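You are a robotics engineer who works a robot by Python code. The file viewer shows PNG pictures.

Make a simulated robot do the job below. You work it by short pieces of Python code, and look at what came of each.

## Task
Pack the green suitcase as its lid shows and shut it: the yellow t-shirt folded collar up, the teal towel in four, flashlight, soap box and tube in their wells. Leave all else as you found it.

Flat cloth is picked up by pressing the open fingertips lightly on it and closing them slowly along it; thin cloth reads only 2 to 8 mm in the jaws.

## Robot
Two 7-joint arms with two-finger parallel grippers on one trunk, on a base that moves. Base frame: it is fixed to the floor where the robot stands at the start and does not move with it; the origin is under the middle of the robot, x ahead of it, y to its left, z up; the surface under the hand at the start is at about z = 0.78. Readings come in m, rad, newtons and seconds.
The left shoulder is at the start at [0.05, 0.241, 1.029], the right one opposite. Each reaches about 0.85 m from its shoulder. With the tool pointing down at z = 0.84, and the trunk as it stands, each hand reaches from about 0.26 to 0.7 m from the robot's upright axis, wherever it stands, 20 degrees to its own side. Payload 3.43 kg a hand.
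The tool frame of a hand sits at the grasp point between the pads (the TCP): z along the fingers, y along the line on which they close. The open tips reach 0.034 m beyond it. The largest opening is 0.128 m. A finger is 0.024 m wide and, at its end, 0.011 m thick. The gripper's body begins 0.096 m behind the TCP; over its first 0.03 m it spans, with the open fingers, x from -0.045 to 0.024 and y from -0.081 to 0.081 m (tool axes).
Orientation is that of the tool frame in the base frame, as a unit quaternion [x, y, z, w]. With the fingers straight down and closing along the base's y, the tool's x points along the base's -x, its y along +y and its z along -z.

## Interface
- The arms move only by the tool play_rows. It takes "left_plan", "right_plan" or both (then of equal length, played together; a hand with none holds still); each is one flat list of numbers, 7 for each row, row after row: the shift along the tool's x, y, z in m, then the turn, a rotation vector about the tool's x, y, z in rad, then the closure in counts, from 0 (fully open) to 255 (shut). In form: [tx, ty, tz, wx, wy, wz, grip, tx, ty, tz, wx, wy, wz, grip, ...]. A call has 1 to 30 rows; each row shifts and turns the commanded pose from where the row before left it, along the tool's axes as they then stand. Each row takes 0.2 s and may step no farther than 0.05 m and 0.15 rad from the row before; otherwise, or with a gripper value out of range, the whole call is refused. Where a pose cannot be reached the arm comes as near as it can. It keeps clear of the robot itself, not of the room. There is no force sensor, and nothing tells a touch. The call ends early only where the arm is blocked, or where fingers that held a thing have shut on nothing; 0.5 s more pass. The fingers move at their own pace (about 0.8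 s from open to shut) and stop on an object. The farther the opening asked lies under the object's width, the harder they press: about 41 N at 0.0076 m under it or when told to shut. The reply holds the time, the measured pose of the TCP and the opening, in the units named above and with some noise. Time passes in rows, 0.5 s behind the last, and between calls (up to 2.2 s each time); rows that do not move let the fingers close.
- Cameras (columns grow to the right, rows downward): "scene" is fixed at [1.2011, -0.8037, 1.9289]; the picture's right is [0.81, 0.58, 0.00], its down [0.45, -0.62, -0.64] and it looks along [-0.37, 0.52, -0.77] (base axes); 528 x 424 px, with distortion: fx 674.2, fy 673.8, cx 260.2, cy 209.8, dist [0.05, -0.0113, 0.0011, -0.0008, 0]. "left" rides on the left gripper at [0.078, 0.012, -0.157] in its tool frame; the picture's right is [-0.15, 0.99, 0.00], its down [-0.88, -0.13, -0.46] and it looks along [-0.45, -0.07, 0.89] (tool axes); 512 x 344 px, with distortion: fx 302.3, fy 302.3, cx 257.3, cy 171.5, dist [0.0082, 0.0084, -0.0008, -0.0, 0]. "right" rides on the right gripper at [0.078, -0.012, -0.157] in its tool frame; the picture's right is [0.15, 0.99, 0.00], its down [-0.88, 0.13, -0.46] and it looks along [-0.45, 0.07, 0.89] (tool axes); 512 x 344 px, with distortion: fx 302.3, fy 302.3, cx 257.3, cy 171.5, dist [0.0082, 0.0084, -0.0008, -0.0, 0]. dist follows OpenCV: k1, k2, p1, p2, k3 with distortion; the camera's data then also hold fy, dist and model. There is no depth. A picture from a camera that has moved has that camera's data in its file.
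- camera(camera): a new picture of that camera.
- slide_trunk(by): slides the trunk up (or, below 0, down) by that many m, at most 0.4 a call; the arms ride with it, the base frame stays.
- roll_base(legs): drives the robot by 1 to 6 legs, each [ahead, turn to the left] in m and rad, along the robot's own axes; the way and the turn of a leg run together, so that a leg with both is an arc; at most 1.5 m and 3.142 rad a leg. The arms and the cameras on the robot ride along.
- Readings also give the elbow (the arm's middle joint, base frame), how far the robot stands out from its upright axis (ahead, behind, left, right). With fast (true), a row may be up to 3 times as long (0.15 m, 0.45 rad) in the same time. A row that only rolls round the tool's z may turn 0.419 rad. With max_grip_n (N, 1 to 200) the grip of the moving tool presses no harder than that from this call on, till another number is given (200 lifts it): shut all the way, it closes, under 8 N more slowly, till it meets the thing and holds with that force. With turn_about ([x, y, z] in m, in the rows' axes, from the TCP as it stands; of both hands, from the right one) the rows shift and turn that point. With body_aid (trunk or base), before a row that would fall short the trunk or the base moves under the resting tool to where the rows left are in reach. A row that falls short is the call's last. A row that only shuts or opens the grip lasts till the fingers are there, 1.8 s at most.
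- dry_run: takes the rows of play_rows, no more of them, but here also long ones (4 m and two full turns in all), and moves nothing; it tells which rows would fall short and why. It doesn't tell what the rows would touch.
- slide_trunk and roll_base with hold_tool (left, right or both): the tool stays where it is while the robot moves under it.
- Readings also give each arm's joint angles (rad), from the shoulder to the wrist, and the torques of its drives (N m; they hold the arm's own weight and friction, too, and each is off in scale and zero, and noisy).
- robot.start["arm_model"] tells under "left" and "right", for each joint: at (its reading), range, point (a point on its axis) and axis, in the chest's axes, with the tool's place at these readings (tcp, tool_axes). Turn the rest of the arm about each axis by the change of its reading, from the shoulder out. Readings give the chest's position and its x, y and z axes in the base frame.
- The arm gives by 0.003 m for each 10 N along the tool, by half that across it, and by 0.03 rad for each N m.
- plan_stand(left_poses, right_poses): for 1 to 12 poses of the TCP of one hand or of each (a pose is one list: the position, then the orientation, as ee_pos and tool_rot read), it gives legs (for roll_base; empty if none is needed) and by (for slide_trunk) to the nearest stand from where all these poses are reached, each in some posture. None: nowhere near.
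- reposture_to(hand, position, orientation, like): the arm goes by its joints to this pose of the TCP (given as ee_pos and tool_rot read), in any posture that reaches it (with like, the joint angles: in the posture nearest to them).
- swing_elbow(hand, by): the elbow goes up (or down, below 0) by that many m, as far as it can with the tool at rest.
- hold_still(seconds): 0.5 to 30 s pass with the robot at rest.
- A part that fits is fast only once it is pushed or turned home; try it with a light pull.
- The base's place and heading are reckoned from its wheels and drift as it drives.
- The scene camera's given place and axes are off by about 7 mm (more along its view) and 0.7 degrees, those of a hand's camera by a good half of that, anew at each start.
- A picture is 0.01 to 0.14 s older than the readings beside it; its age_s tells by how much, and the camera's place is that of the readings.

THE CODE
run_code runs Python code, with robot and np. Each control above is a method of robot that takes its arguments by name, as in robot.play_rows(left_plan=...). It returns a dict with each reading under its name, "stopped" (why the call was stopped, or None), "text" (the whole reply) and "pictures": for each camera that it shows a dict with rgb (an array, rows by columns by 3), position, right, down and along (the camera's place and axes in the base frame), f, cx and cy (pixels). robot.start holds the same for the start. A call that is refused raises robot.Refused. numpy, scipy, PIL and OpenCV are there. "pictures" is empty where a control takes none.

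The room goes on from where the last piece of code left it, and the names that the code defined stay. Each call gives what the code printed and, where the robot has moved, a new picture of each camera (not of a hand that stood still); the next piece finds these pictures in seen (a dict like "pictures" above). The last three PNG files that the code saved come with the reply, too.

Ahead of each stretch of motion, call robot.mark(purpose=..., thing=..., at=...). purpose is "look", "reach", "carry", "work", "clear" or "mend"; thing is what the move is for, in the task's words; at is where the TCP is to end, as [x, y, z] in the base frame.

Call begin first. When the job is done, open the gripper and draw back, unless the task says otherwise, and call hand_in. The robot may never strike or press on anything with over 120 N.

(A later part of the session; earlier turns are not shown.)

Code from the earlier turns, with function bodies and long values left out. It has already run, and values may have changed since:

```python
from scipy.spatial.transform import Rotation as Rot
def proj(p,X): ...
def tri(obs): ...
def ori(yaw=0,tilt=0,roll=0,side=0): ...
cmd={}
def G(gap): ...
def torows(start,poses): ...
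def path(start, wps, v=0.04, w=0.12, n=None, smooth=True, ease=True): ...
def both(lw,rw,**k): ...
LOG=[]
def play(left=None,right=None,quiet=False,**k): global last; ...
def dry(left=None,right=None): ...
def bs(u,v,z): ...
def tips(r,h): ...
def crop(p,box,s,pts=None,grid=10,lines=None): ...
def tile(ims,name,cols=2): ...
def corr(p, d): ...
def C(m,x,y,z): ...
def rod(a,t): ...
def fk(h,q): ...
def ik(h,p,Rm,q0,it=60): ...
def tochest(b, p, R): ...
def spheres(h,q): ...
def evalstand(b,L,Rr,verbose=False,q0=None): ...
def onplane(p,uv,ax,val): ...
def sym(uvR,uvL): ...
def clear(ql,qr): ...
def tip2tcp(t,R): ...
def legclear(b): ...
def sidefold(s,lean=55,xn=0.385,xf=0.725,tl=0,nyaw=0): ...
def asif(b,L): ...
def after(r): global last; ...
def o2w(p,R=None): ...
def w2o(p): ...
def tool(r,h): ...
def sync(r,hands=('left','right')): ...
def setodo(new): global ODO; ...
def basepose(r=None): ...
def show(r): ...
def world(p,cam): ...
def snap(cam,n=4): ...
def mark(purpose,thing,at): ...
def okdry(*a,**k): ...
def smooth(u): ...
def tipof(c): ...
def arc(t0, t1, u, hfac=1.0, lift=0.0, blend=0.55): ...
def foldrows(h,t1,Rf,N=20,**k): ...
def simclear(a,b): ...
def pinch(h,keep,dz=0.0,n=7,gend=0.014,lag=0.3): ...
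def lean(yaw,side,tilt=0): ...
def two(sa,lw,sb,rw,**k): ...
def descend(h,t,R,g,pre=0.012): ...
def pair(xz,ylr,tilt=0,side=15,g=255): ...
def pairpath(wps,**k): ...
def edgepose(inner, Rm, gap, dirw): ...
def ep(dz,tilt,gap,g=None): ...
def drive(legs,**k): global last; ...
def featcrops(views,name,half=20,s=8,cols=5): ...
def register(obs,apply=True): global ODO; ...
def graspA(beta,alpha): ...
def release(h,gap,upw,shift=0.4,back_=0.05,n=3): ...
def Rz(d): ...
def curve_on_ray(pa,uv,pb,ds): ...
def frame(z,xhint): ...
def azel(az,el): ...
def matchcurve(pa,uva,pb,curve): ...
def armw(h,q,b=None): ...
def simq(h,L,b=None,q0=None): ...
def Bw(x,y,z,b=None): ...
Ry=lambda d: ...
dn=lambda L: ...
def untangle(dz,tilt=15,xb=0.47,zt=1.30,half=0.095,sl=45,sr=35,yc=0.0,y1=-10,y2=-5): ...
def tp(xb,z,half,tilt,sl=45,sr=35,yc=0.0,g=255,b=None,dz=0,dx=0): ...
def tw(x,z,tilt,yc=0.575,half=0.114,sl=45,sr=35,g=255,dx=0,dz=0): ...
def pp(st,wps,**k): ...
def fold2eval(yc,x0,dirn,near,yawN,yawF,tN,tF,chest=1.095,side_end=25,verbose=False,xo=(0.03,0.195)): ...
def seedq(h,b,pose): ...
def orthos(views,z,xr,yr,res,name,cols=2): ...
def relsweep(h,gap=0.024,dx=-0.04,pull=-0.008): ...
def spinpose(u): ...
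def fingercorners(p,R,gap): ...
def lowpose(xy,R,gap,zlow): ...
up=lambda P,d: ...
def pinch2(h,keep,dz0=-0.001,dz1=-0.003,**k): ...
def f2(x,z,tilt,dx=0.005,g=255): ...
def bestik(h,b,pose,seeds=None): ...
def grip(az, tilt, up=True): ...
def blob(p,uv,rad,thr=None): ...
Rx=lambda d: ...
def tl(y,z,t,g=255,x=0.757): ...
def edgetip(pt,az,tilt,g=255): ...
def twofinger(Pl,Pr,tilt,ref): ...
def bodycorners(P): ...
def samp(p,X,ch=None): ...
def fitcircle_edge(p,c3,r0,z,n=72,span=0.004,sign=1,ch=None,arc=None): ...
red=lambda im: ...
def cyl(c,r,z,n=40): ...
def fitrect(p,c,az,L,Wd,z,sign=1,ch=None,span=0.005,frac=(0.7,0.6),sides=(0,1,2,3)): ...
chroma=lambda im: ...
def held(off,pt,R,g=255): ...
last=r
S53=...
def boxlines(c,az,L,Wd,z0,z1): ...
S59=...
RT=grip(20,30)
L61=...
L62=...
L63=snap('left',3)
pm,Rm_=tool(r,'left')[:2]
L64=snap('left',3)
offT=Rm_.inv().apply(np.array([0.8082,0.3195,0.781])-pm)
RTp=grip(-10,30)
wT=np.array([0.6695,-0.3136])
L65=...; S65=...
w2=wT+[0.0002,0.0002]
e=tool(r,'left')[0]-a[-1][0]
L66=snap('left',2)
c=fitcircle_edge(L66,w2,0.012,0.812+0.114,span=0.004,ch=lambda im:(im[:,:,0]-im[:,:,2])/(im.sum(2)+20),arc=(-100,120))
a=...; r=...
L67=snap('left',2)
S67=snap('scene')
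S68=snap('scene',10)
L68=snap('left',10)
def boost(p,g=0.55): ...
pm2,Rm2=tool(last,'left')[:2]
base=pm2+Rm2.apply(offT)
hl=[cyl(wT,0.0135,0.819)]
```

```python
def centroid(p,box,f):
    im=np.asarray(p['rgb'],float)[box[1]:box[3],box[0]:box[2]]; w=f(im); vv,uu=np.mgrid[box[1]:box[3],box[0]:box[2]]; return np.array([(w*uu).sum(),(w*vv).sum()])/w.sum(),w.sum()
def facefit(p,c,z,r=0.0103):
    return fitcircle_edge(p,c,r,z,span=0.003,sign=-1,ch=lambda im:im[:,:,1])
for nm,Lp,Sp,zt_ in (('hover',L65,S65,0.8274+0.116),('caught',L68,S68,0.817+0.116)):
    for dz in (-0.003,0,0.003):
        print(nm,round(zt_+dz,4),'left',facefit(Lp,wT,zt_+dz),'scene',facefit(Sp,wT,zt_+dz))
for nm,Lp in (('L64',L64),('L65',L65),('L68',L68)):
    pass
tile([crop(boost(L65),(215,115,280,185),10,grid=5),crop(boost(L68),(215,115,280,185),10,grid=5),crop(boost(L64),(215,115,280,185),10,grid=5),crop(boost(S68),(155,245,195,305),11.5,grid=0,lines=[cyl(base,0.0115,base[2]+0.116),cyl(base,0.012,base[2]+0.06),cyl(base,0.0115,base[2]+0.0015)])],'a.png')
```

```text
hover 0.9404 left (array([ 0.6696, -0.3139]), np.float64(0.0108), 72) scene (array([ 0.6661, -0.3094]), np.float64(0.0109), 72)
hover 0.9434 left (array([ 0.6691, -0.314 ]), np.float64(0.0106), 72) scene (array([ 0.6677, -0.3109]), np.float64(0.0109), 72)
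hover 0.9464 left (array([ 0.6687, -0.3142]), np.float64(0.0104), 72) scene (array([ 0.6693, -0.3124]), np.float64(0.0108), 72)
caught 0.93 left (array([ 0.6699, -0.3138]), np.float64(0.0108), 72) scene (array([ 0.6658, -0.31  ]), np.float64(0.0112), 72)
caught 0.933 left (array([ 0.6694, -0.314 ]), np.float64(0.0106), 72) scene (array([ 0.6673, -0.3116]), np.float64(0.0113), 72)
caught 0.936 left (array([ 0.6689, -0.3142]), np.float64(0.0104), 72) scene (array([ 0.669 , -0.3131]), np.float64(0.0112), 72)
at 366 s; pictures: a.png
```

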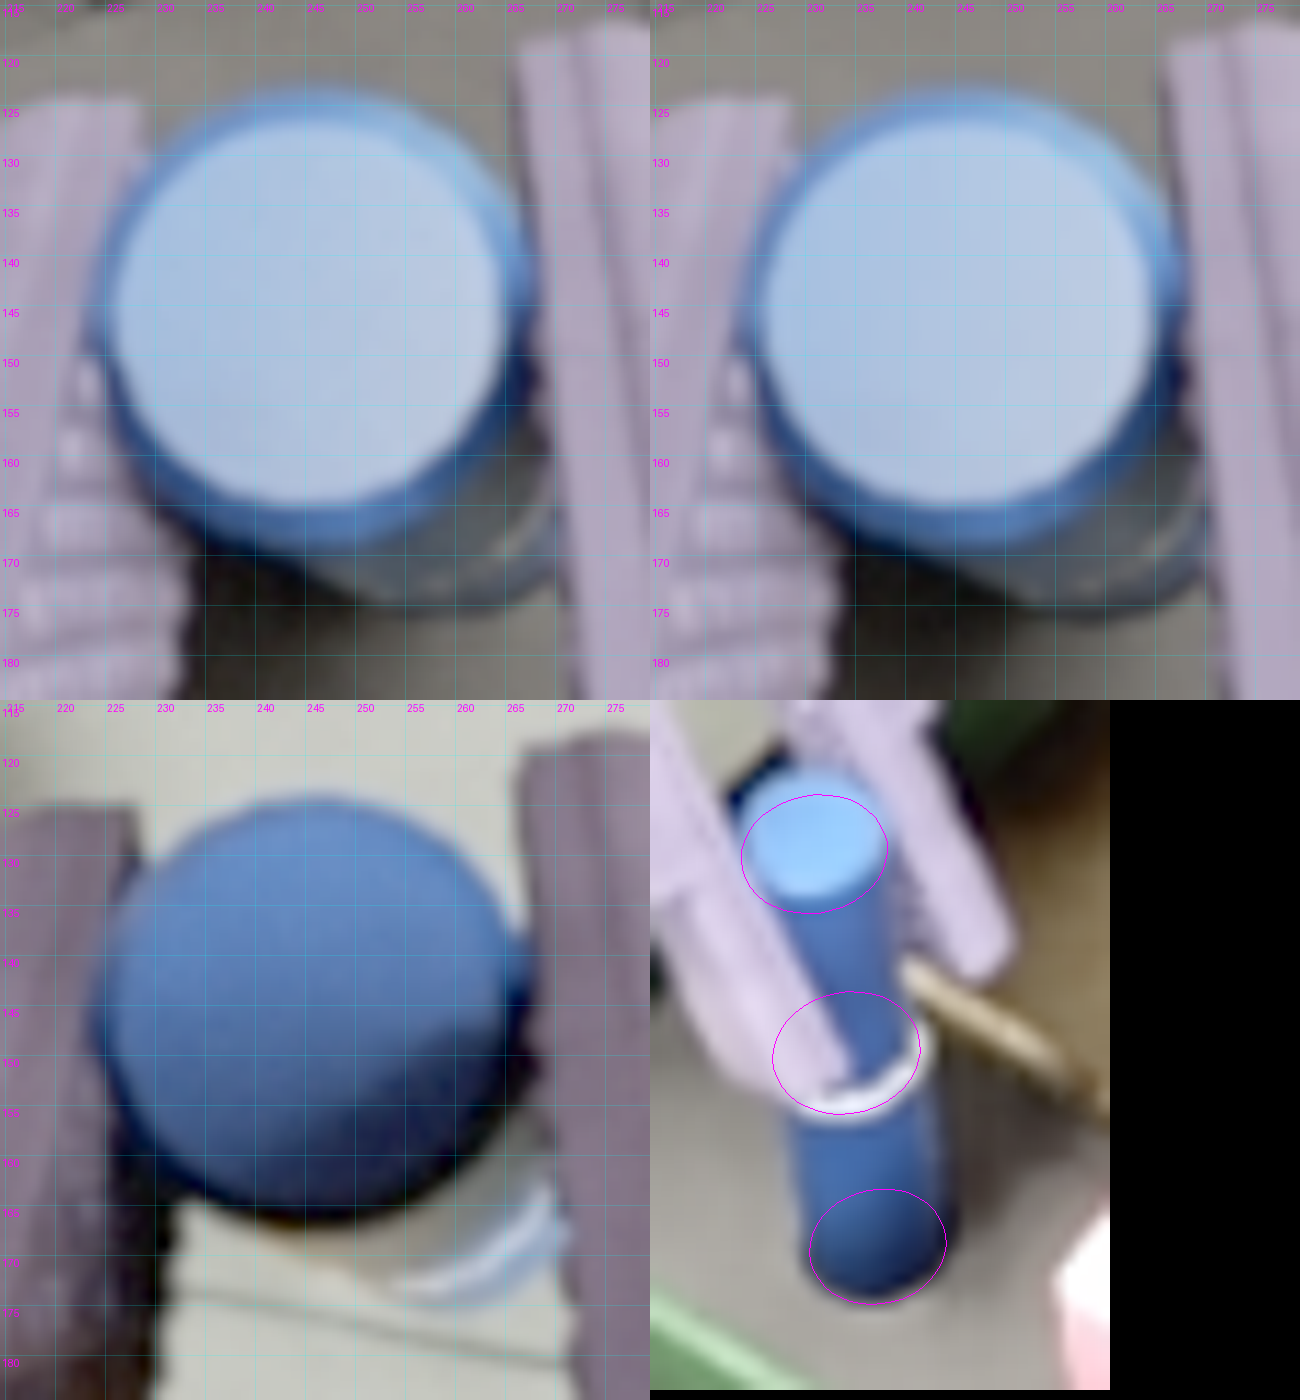

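```python
mark('mend','tube',held(offT,(0.6709,-0.3135,0.7865),RTp)[0])
w3=np.array([0.6709,-0.3135])
a=[held(offT,(w2[0],w2[1],0.8215),RTp)]+[held(offT,(w3[0],w3[1],z),RTp) for z in (0.822,0.819,0.816,0.8135)]
r=play(a,None)
pm2,Rm2=tool(r,'left')[:2]; print(pm2+Rm2.apply(offT))
```

```text
left pos [ 0.663  -0.3119  0.9265] err [-0.7 -0.6  4.1] rot err 0.003 gap 0.023 q [1.478, 0.33, -1.539, 1.503, -2.175, 1.463, 1.389]
right pos [ 0.3398 -0.5662  1.0327] err [-0.5  0.2  0.2] rot err 0.000 gap 0.0598 q [1.688, 1.227, -1.316, 2.258, -1.52, 1.674, 0.942]
t 367.3 stopped None base [  0.075  -0.171 -20.767   1.161]
[ 0.6706 -0.3139  0.8176]
at 367 s; pictures: scene
```

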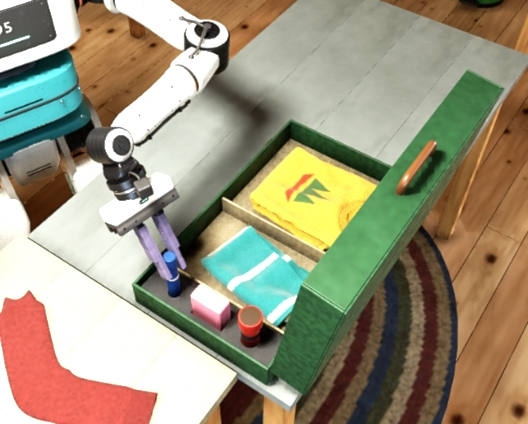

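```python
S69=snap('scene',16); L69=snap('left',16)
def stretch(p,box,s,lo=None,hi=None,g=1.0,**k):
    q=dict(p); im=np.asarray(p['rgb'],float); sub=im[box[1]:box[3],box[0]:box[2]]
    lo=np.percentile(sub,1) if lo is None else lo; hi=np.percentile(sub,75) if hi is None else hi
    q['rgb']=255*np.clip((im-lo)/(hi-lo),0,1)**g; return crop(q,box,s,**k)
base=pm2+Rm2.apply(offT)
tile([stretch(L69,(238,152,278,186),18,hi=80,grid=0),stretch(L69,(238,152,278,186),18,hi=80,grid=0,lines=hl+[cyl(base,0.0115,base[2]+0.0015)]),stretch(S69,(160,275,190,303),22,hi=130,g=0.7,grid=0),stretch(L65,(238,152,278,186),18,hi=80,grid=0,lines=hl)],'a.png')
print(np.asarray(L69['rgb']).dtype, L69['position'])
for r_ in LOG[-4:]: print(r_['time'],r_['left_joint torques'])
```

```text
float64 [ 0.6443 -0.3245  1.0949]
360.1 [9.28, 4.48, 5.79, 0.24, -0.47, -0.53, 0.0]
364.8 [14.68, 2.06, 6.6, 0.71, -0.81, -0.24, 0.0]
366.0 [11.18, 1.49, 3.3, 0.59, 0.31, 0.2, 0.01]
367.3 [12.11, 1.83, 4.98, 0.67, -0.21, -0.22, 0.07]
at 367 s; pictures: a.png
```

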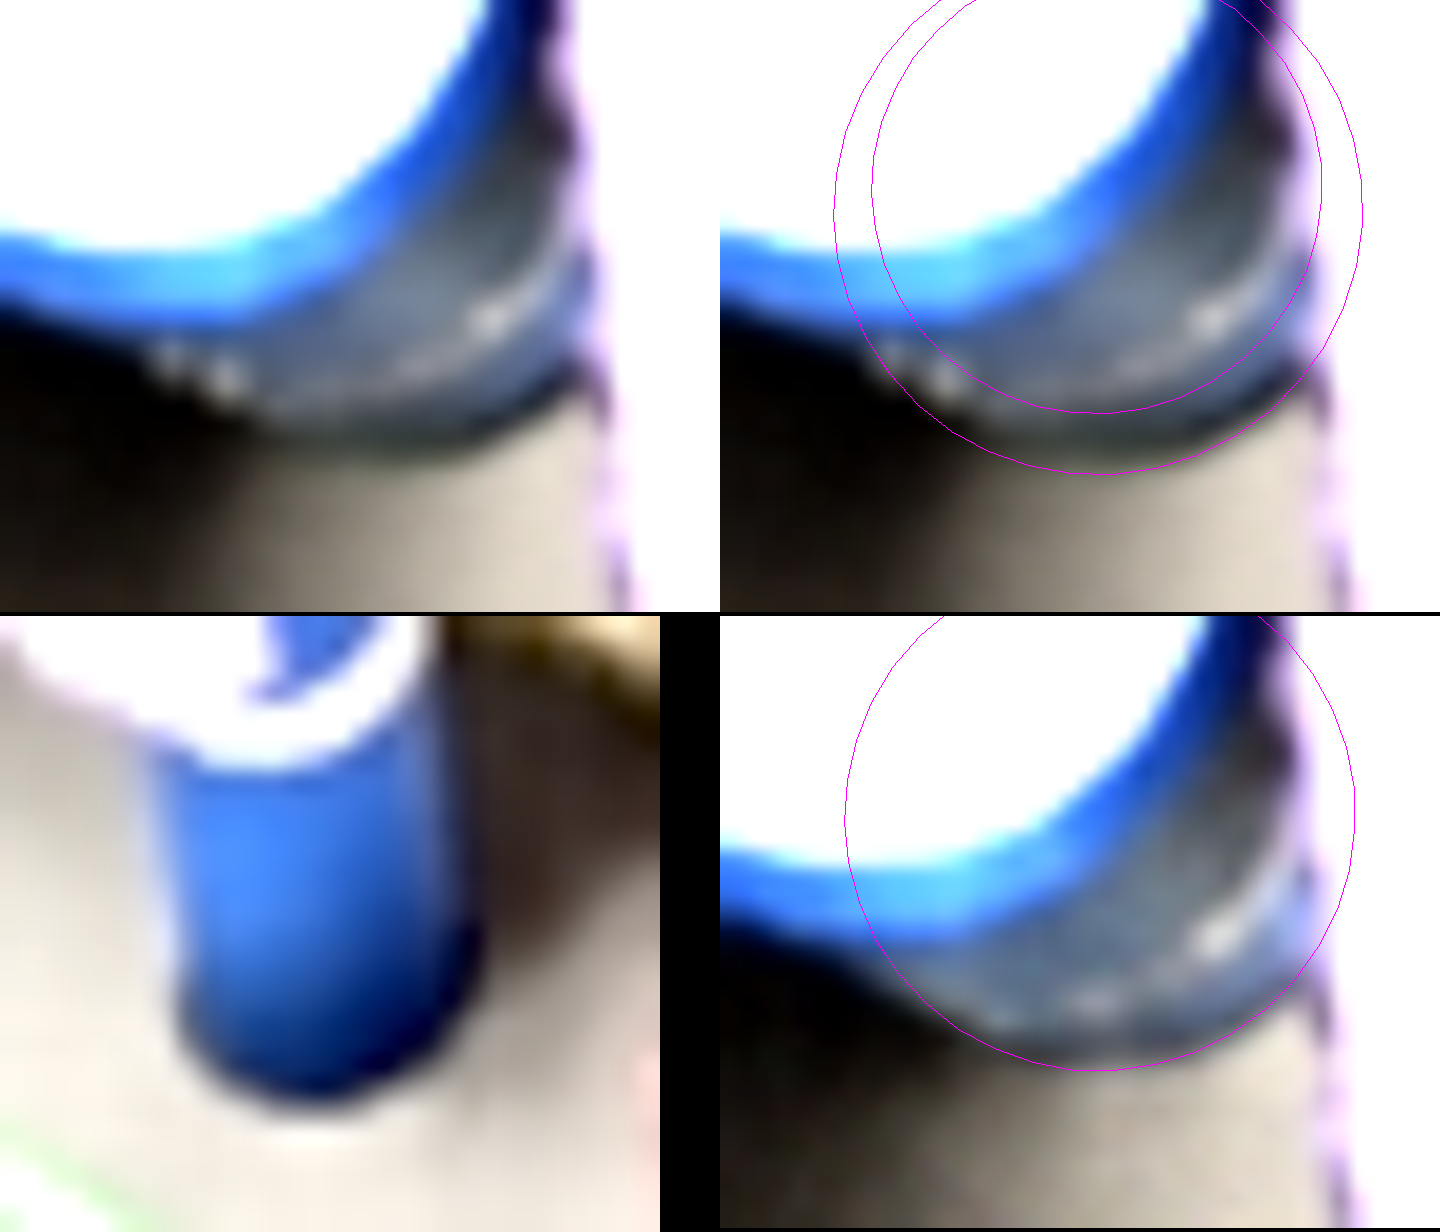

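```python
pm63=pm.copy(); R63=Rm_
tile([crop(L63,(232,150,278,184),16,grid=0,lines=[cyl((0.8082,0.3195),0.0115,0.7825),cyl((0.8082,0.3195),0.0123,0.841)]),crop(L62,(232,150,278,184),16,grid=0,lines=[cyl((0.8084,0.319),0.0115,0.7825),cyl((0.8084,0.319),0.0123,0.841)]),crop(L61,(226,124,272,158),16,grid=0,lines=[cyl((0.8084,0.319),0.0115,0.7825),cyl((0.8084,0.319),0.0123,0.841)])],'a.png')
bl=lambda im:(im[:,:,0]-im[:,:,2])/(im.sum(2)+20)
for nm,p,arc in (('L61',L61,(130,290)),('L62',L62,(160,280))):
    print(nm,'foot',fitcircle_edge(p,(0.8075,0.3185),0.0115,0.7825,span=0.003,ch=bl,arc=arc),'top',fitcircle_edge(p,(0.808,0.319),0.0115,0.8995,span=0.003,ch=bl,arc=(-60,130)))
print('L63 top',fitcircle_edge(L63,(0.808,0.319),0.0115,0.8995,span=0.003,ch=bl,arc=(-70,150)))
# scene: left/right edges of the lower body
im=np.asarray(S69['rgb'],float); ch=(im[:,:,2]-im[:,:,0])
for v in range(283,296,2):
    row=ch[v,162:188]; w=np.clip(row/np.percentile(row,85),0,1); 
    print(v,np.round(row).astype(int).tolist())
for z in (0.86,0.84,0.82): print(z,proj(S69,[0.66965,-0.3134,z]).round(2))
```

```text
L61 foot (array([0.807 , 0.3177]), np.float64(0.0107), 68) top (array([0.8073, 0.3184]), np.float64(0.0114), 72)
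L62 foot (array([0.8083, 0.3193]), np.float64(0.013), 57) top (array([0.808 , 0.3189]), np.float64(0.0117), 72)
L63 top (array([0.8078, 0.3189]), np.float64(0.0116), 72)
283 [-11, -10, -8, 2, 24, 56, 82, 95, 99, 99, 98, 96, 93, 90, 86, 78, 63, 41, 18, 2, -4, -6, -7, -7, -7, -7]
285 [-10, -11, -10, -3, 16, 49, 82, 101, 108, 107, 104, 99, 94, 88, 81, 73, 61, 42, 21, 4, -4, -6, -6, -7, -8, -8]
287 [-11, -11, -10, -7, 7, 35, 70, 94, 103, 104, 100, 94, 88, 81, 72, 64, 54, 40, 22, 6, -3, -6, -8, -8, -8, -9]
289 [-11, -11, -11, -9, -3, 19, 52, 79, 91, 92, 88, 83, 76, 68, 60, 52, 44, 34, 19, 6, -4, -7, -8, -9, -10, -11]
291 [-11, -11, -11, -11, -7, 8, 33, 58, 70, 73, 70, 65, 59, 53, 46, 40, 34, 25, 14, 3, -5, -8, -9, -10, -11, -12]
293 [-12, -12, -11, -11, -9, -1, 16, 36, 49, 53, 52, 49, 44, 39, 34, 29, 23, 15, 6, -3, -8, -10, -10, -11, -12, -13]
295 [-12, -12, -12, -12, -11, -8, -1, 10, 22, 30, 34, 35, 33, 28, 21, 14, 8, 1, -4, -8, -10, -11, -11, -12, -13, -14]
0.86 [[172.4  279.81]]
0.84 [[173.33 285.59]]
0.82 [[174.24 291.23]]
at 367 s; pictures: a.png
```

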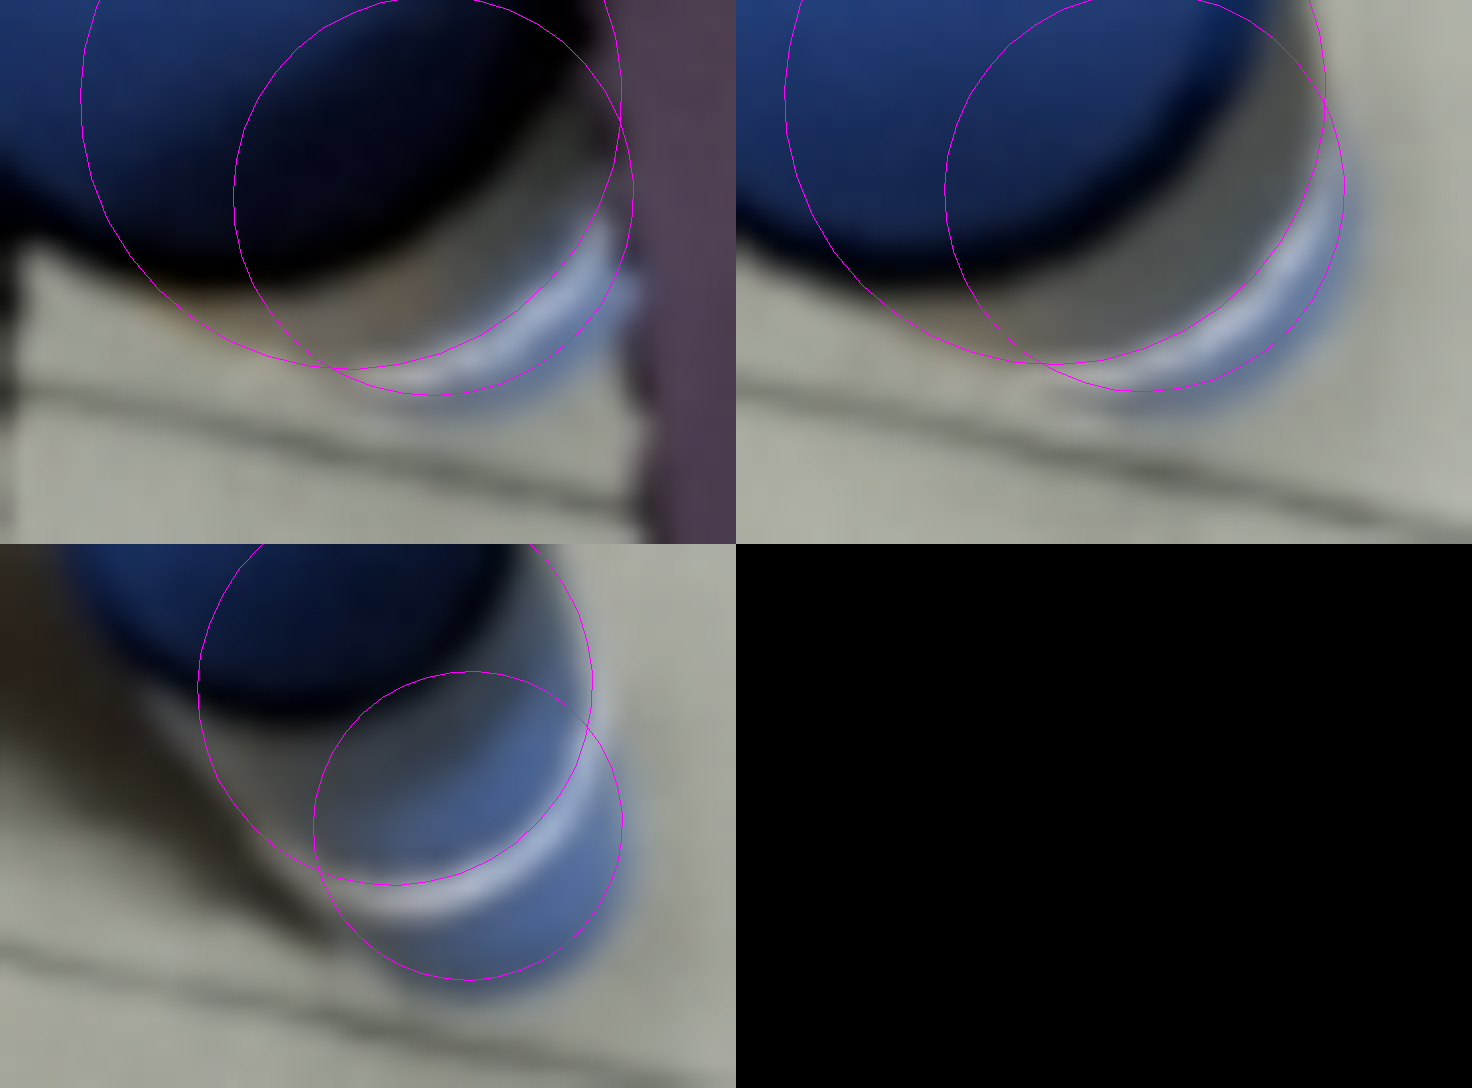

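```python
w4=np.array([0.6706,-0.3126])
a=[held(offT,(w3[0],w3[1],0.8215),RTp)]+[held(offT,(w4[0],w4[1],z),RTp) for z in (0.822,0.819,0.816,0.8135)]
r=play(a,None)
pm2,Rm2=tool(r,'left')[:2]; print(pm2+Rm2.apply(offT), r['left_joint torques'])
```

```text
left pos [ 0.6629 -0.3108  0.9266] err [-0.5 -0.4  4.2] rot err 0.003 gap 0.023 q [1.477, 0.333, -1.538, 1.508, -2.176, 1.463, 1.389]
right pos [ 0.3398 -0.5663  1.0326] err [-0.5  0.1  0.1] rot err 0.000 gap 0.0598 q [1.688, 1.227, -1.316, 2.258, -1.52, 1.674, 0.942]
t 368.5 stopped None base [  0.075  -0.171 -20.767   1.161]
[ 0.6704 -0.313   0.8177] [12.25, 1.61, 4.36, 0.27, -0.27, -0.17, 0.08]
at 369 s; pictures: scene
```

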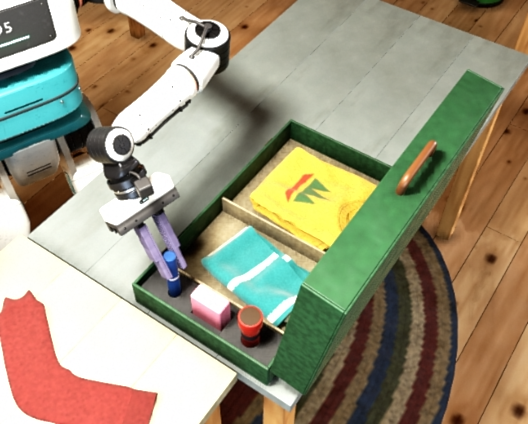

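```python
w5=np.array([0.6704,-0.3129])
for z in (0.810,0.806):
    r=play([held(offT,(w5[0],w5[1],z),RTp)],None,quiet=True)
    pm2,Rm2=tool(r,'left')[:2]; bz=pm2+Rm2.apply(offT); print(z,bz.round(4),r['left_joint torques'],r['left_finger_gap'],r['stopped'])
    if bz[2]-z<0.002 or r['stopped']: break
L70=snap('left',6); S70=snap('scene',6)
tile([crop(boost(L70),(215,115,280,185),10,grid=5),crop(boost(S70),(155,245,195,305),11.5,grid=0,lines=[cyl(bz,0.0115,bz[2]+0.12),cyl(bz,0.012,bz[2]+0.058)]+hl)],'a.png')
```

```text
0.81 [ 0.6705 -0.3135  0.8163] [10.39, 1.67, 3.29, 0.19, 0.02, -0.21, 0.1] 0.023 None
0.806 [ 0.6706 -0.3139  0.8144] [8.44, 2.76, 1.97, 0.74, 0.62, -0.1, 0.09] 0.023 None
at 369 s; pictures: scene, left, a.png
```

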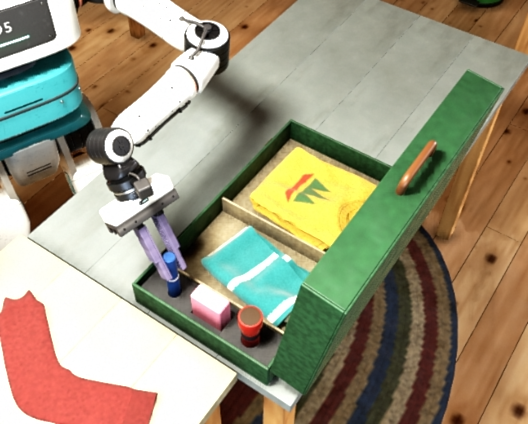

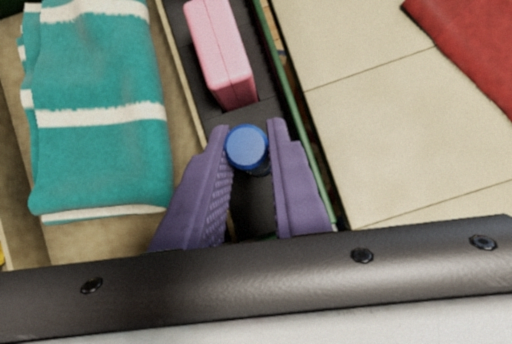

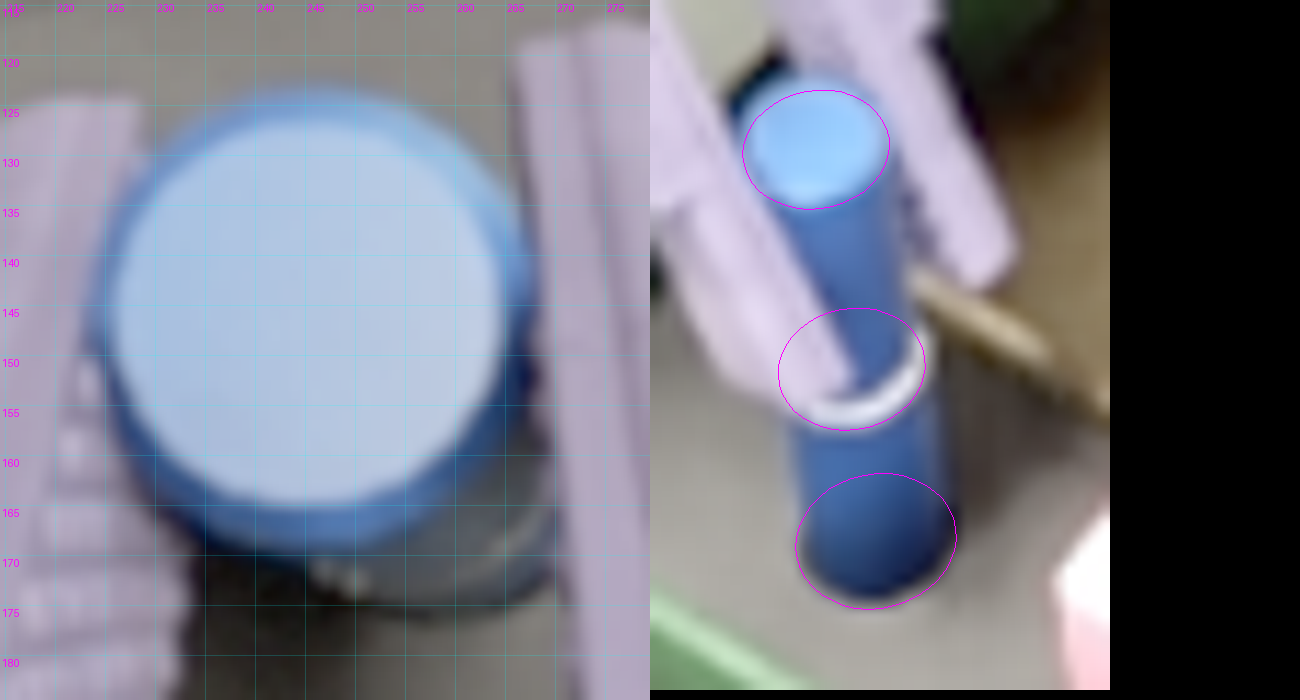

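```python
u=np.array([np.cos(np.radians(-10)),np.sin(np.radians(-10))]); wc=np.array([0.6704,-0.3131])
def tb(du,z,t): 
    R=grip(-10,30+t); q_=wc+du*u; return held(offT,(q_[0],q_[1],z),R)
a=[tb(0,0.815,0),tb(0.0003,0.823,1),tb(0.001,0.8245,5),tb(0.0022,0.8245,9),tb(0.0022,0.821,9),tb(0.0018,0.8185,9),tb(0.0,0.818,9),tb(-0.002,0.8172,9),tb(-0.002,0.815,9),tb(-0.0015,0.8125,9)]
if okdry(a,None):
    r=play(a,None)
    pm2,Rm2=tool(r,'left')[:2]; bz=pm2+Rm2.apply(offT); print(bz.round(4),r['left_joint torques'])
    L71=snap('left',8); S71=snap('scene',8)
    tile([stretch(L71,(232,145,282,190),14,hi=110,grid=0),crop(boost(S71),(150,245,195,305),11,grid=0,lines=hl)],'a.png')
```

```text
every row is in reach
left pos [ 0.6446 -0.308   0.9233] err [-0.4 -0.2  4.4] rot err 0.008 gap 0.023 q [1.456, 0.361, -1.606, 1.693, -2.379, 1.491, 1.573]
right pos [ 0.3395 -0.5662  1.0329] err [-0.8  0.2  0.4] rot err 0.002 gap 0.0598 q [1.688, 1.227, -1.316, 2.258, -1.52, 1.674, 0.942]
t 371.6 stopped None base [  0.075  -0.171 -20.767   1.161]
[ 0.6694 -0.3133  0.8171] [10.6, 1.83, 4.4, 0.45, 0.32, -0.25, 0.04]
at 372 s; pictures: scene, left, a.png
```

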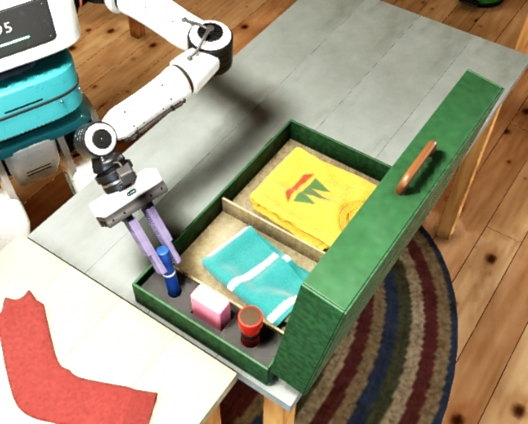

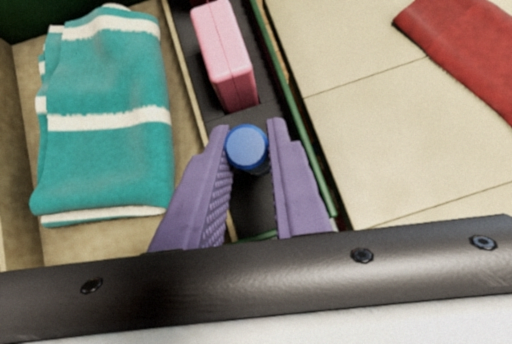

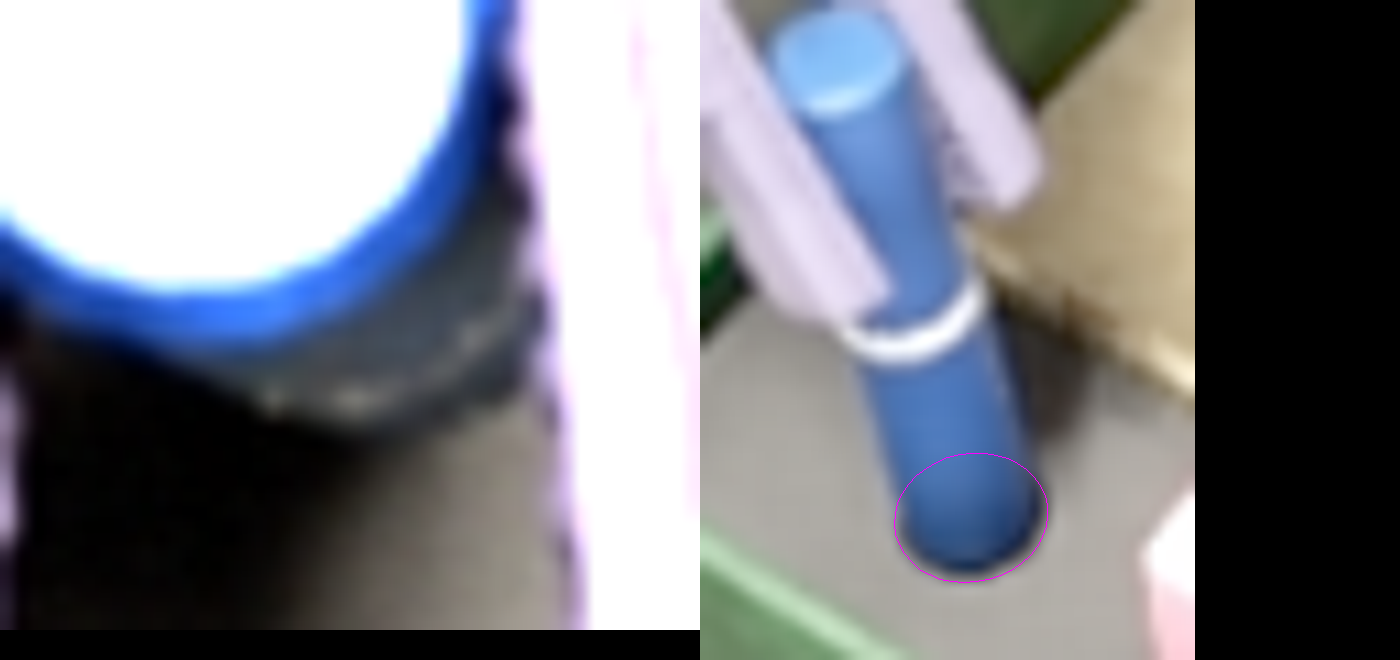

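```python
vl=np.array([-u[1],u[0]])
def tc(dv,z,roll,t=0,du=0):
    R=Rot.from_rotvec(np.radians(roll)*np.r_[u,0])*grip(-10,30+t); q_=wc+dv*vl+du*u; return held(offT,(q_[0],q_[1],z),R)
print((tc(0,0.82,8)[0]-tc(0,0.82,0)[0]).round(4))
a=[tc(0,0.822,0,8.5,-0.001),tc(0.001,0.825,3,5),tc(0.002,0.825,6.5,2),tc(0.0025,0.8245,8.5),tc(0.0025,0.821,8.5),tc(0.002,0.819,8.5),tc(0.0,0.8185,8.5),tc(-0.002,0.818,8.5),tc(-0.0035,0.817,8.5),tc(-0.0035,0.815,8.5),tc(-0.003,0.8125,8.5)]
if okdry(a,None):
    r=play(a,None)
    pm2,Rm2=tool(r,'left')[:2]; bz=pm2+Rm2.apply(offT); print(bz.round(4),(bz[:2]-wc)@vl,r['left_joint torques'])
    L72=snap('left',8); S72=snap('scene',8)
    tile([stretch(L72,(232,145,282,190),14,hi=110,grid=0),crop(boost(S72),(145,250,195,310),11,grid=0,lines=hl)],'a.png')
```

```text
[-0.0026 -0.0149 -0.0009]
every row is in reach
left pos [ 0.6589 -0.3295  0.9253] err [-0.9  0.3  5. ] rot err 0.009 gap 0.023 q [1.501, 0.169, -1.581, 1.342, -2.18, 1.567, 1.335]
right pos [ 0.3395 -0.5661  1.0329] err [-0.8  0.3  0.4] rot err 0.003 gap 0.0598 q [1.688, 1.227, -1.316, 2.258, -1.52, 1.674, 0.942]
t 373.9 stopped None base [  0.075  -0.17  -20.767   1.161]
[ 0.6695 -0.3151  0.8176] -0.0021047409045728293 [11.43, 1.67, 4.25, 0.11, -0.14, -1.04, 0.15]
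at 374 s; pictures: scene, left, a.png
```

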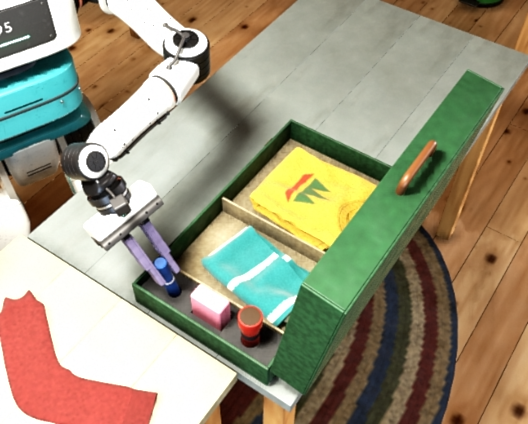

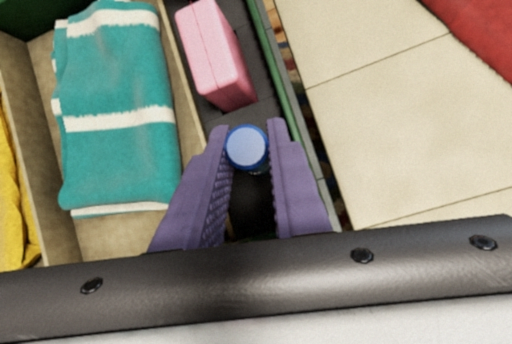

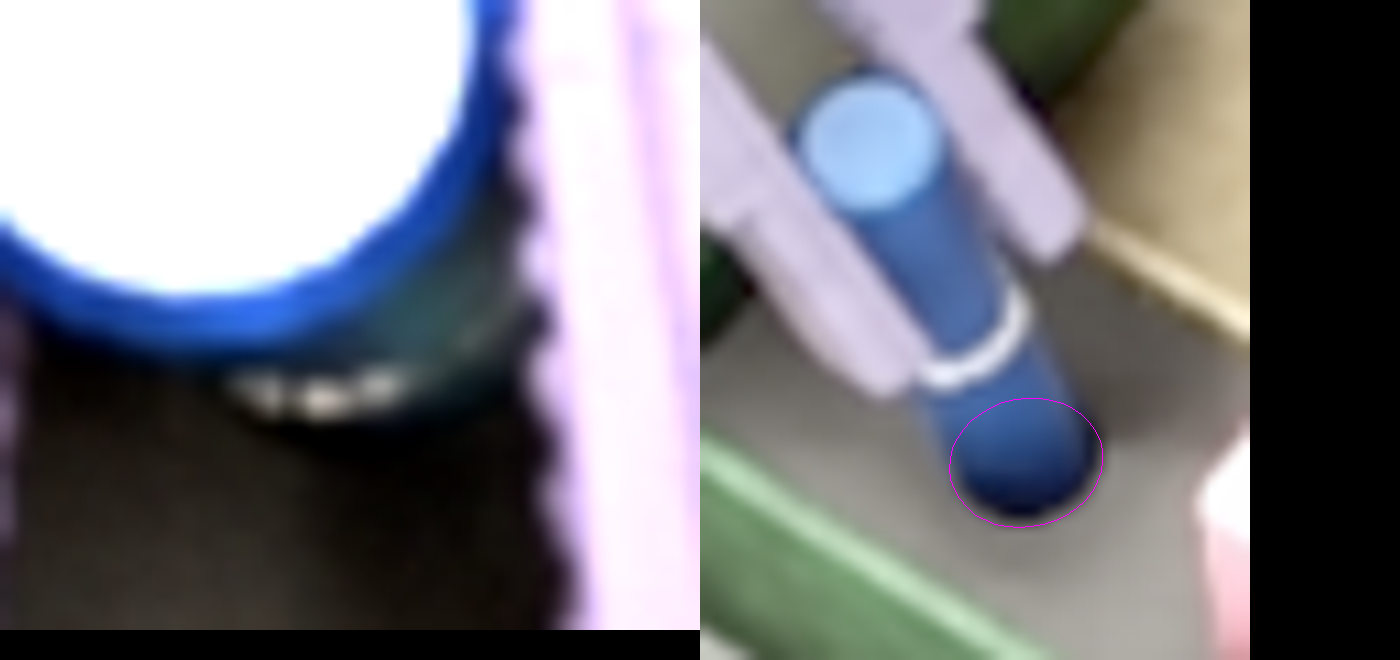

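```python
a=[tc(-0.002,0.823,8.5)]; a+=path(a[-1],[tc(0.004,0.84,5),tc(0.012,0.86,0,0,0.012)],v=0.015,w=0.06)
if okdry(a,None):
    r=play(a,None)
    pm2,Rm2=tool(r,'left')[:2]; bz=pm2+Rm2.apply(offT); print(bz.round(4),r['left_joint torques'])
    L73=snap('left',12); S73=snap('scene',12)
    print(fitcircle_edge(S73,wT,0.0135,0.819,span=0.005))
    tile([stretch(L73,(225,130,305,210),8,hi=140,g=0.8,grid=0,lines=hl),crop(boost(S73),(150,235,200,305),10,grid=0,lines=[cyl(bz,0.0115,bz[2]+0.0015),cyl(bz,0.0115,bz[2]+0.12)])],'a.png')
```

```text
every row is in reach
left pos [ 0.6768 -0.3015  0.9694] err [-0.3 -0.2  0.5] rot err 0.005 gap 0.023 q [1.532, 0.36, -1.477, 1.492, -2.117, 1.511, 1.314]
right pos [ 0.3402 -0.5664  1.0325] err [-0.1 -0.1  0. ] rot err 0.000 gap 0.0598 q [1.688, 1.227, -1.314, 2.258, -1.518, 1.674, 0.942]
t 375.6 stopped None base [  0.076  -0.171 -20.767   1.16 ]
[ 0.6839 -0.3041  0.8605] [15.11, 1.83, 6.49, 0.8, -0.84, -0.24, 0.08]
(array([ 0.6694, -0.3134]), np.float64(0.013), 72)
at 376 s; pictures: scene, left, a.png
```

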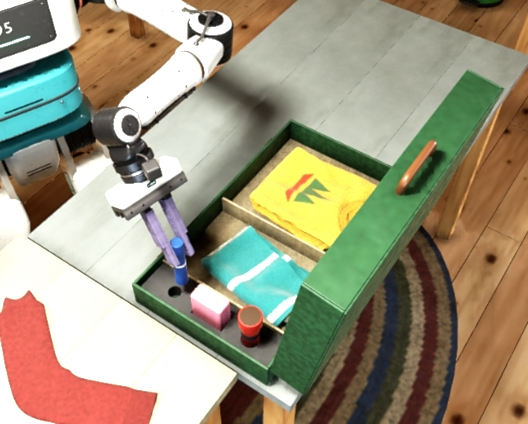

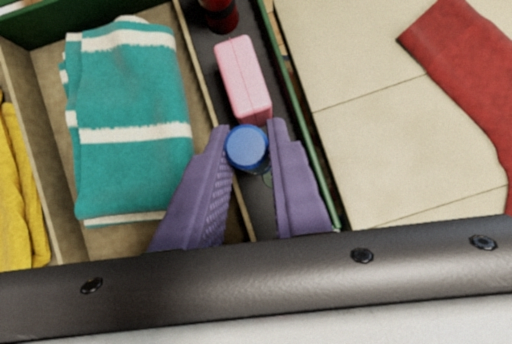

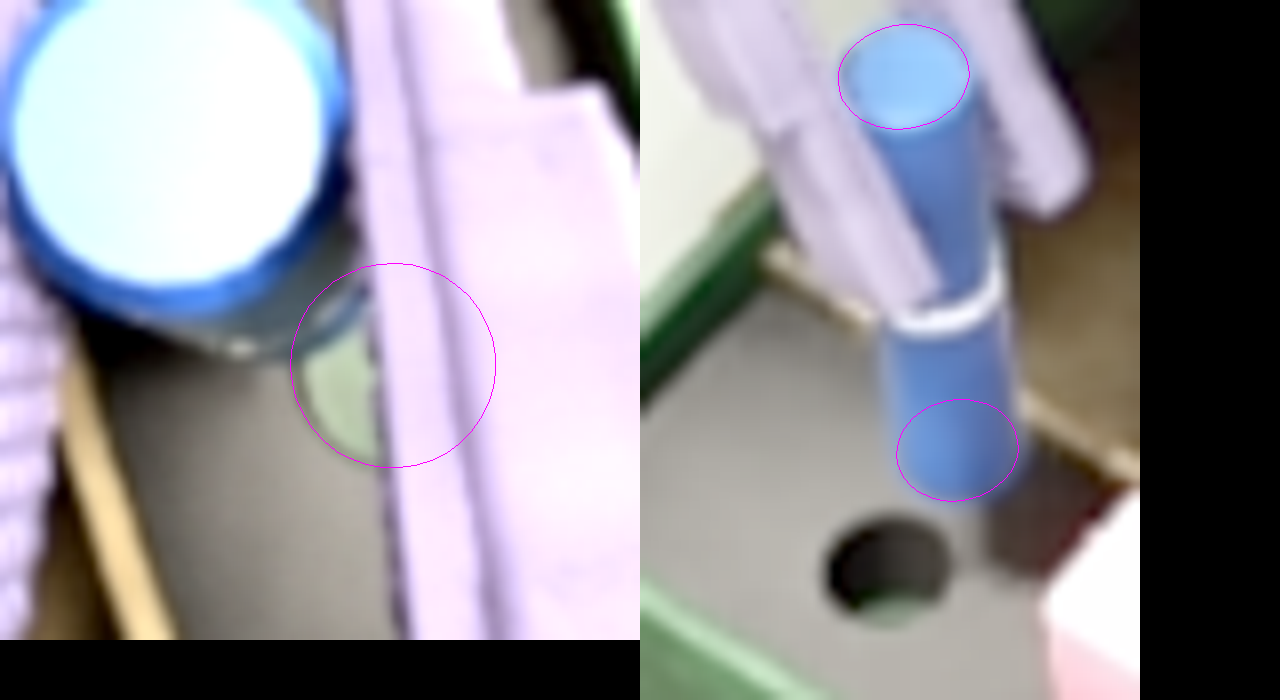

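```python
pl=snap('left',6); ps=snap('scene',6); pr=snap('right',4)
P,R,_=cmd['left']
foot=P+R.apply(offT)
print(foot, proj(pl,[foot,[wT[0],wT[1],0.819]]), proj(ps,[foot,[wT[0],wT[1],0.819]]))
tile([crop(pl,(0,0,512,344),1.5,grid=0),crop(pr,(0,0,512,344),1.5,grid=0)],'a.png',2)
tile([crop(ps,(0,0,528,424),2.5,grid=0)],'b.png',1)
u0,v0=proj(pl,[[wT[0],wT[1],0.83]])[0].astype(int)
tile([crop(pl,(u0-80,v0-70,u0+80,v0+70),8,grid=0)],'c.png',1)
```

```text
[ 0.6843 -0.3034  0.86  ] [[257.7888 161.7779]
 [273.5971 175.1864]] [[181.7507 279.9436]
 [174.1621 291.5395]]
at 376 s; pictures: a.png, b.png, c.png
```

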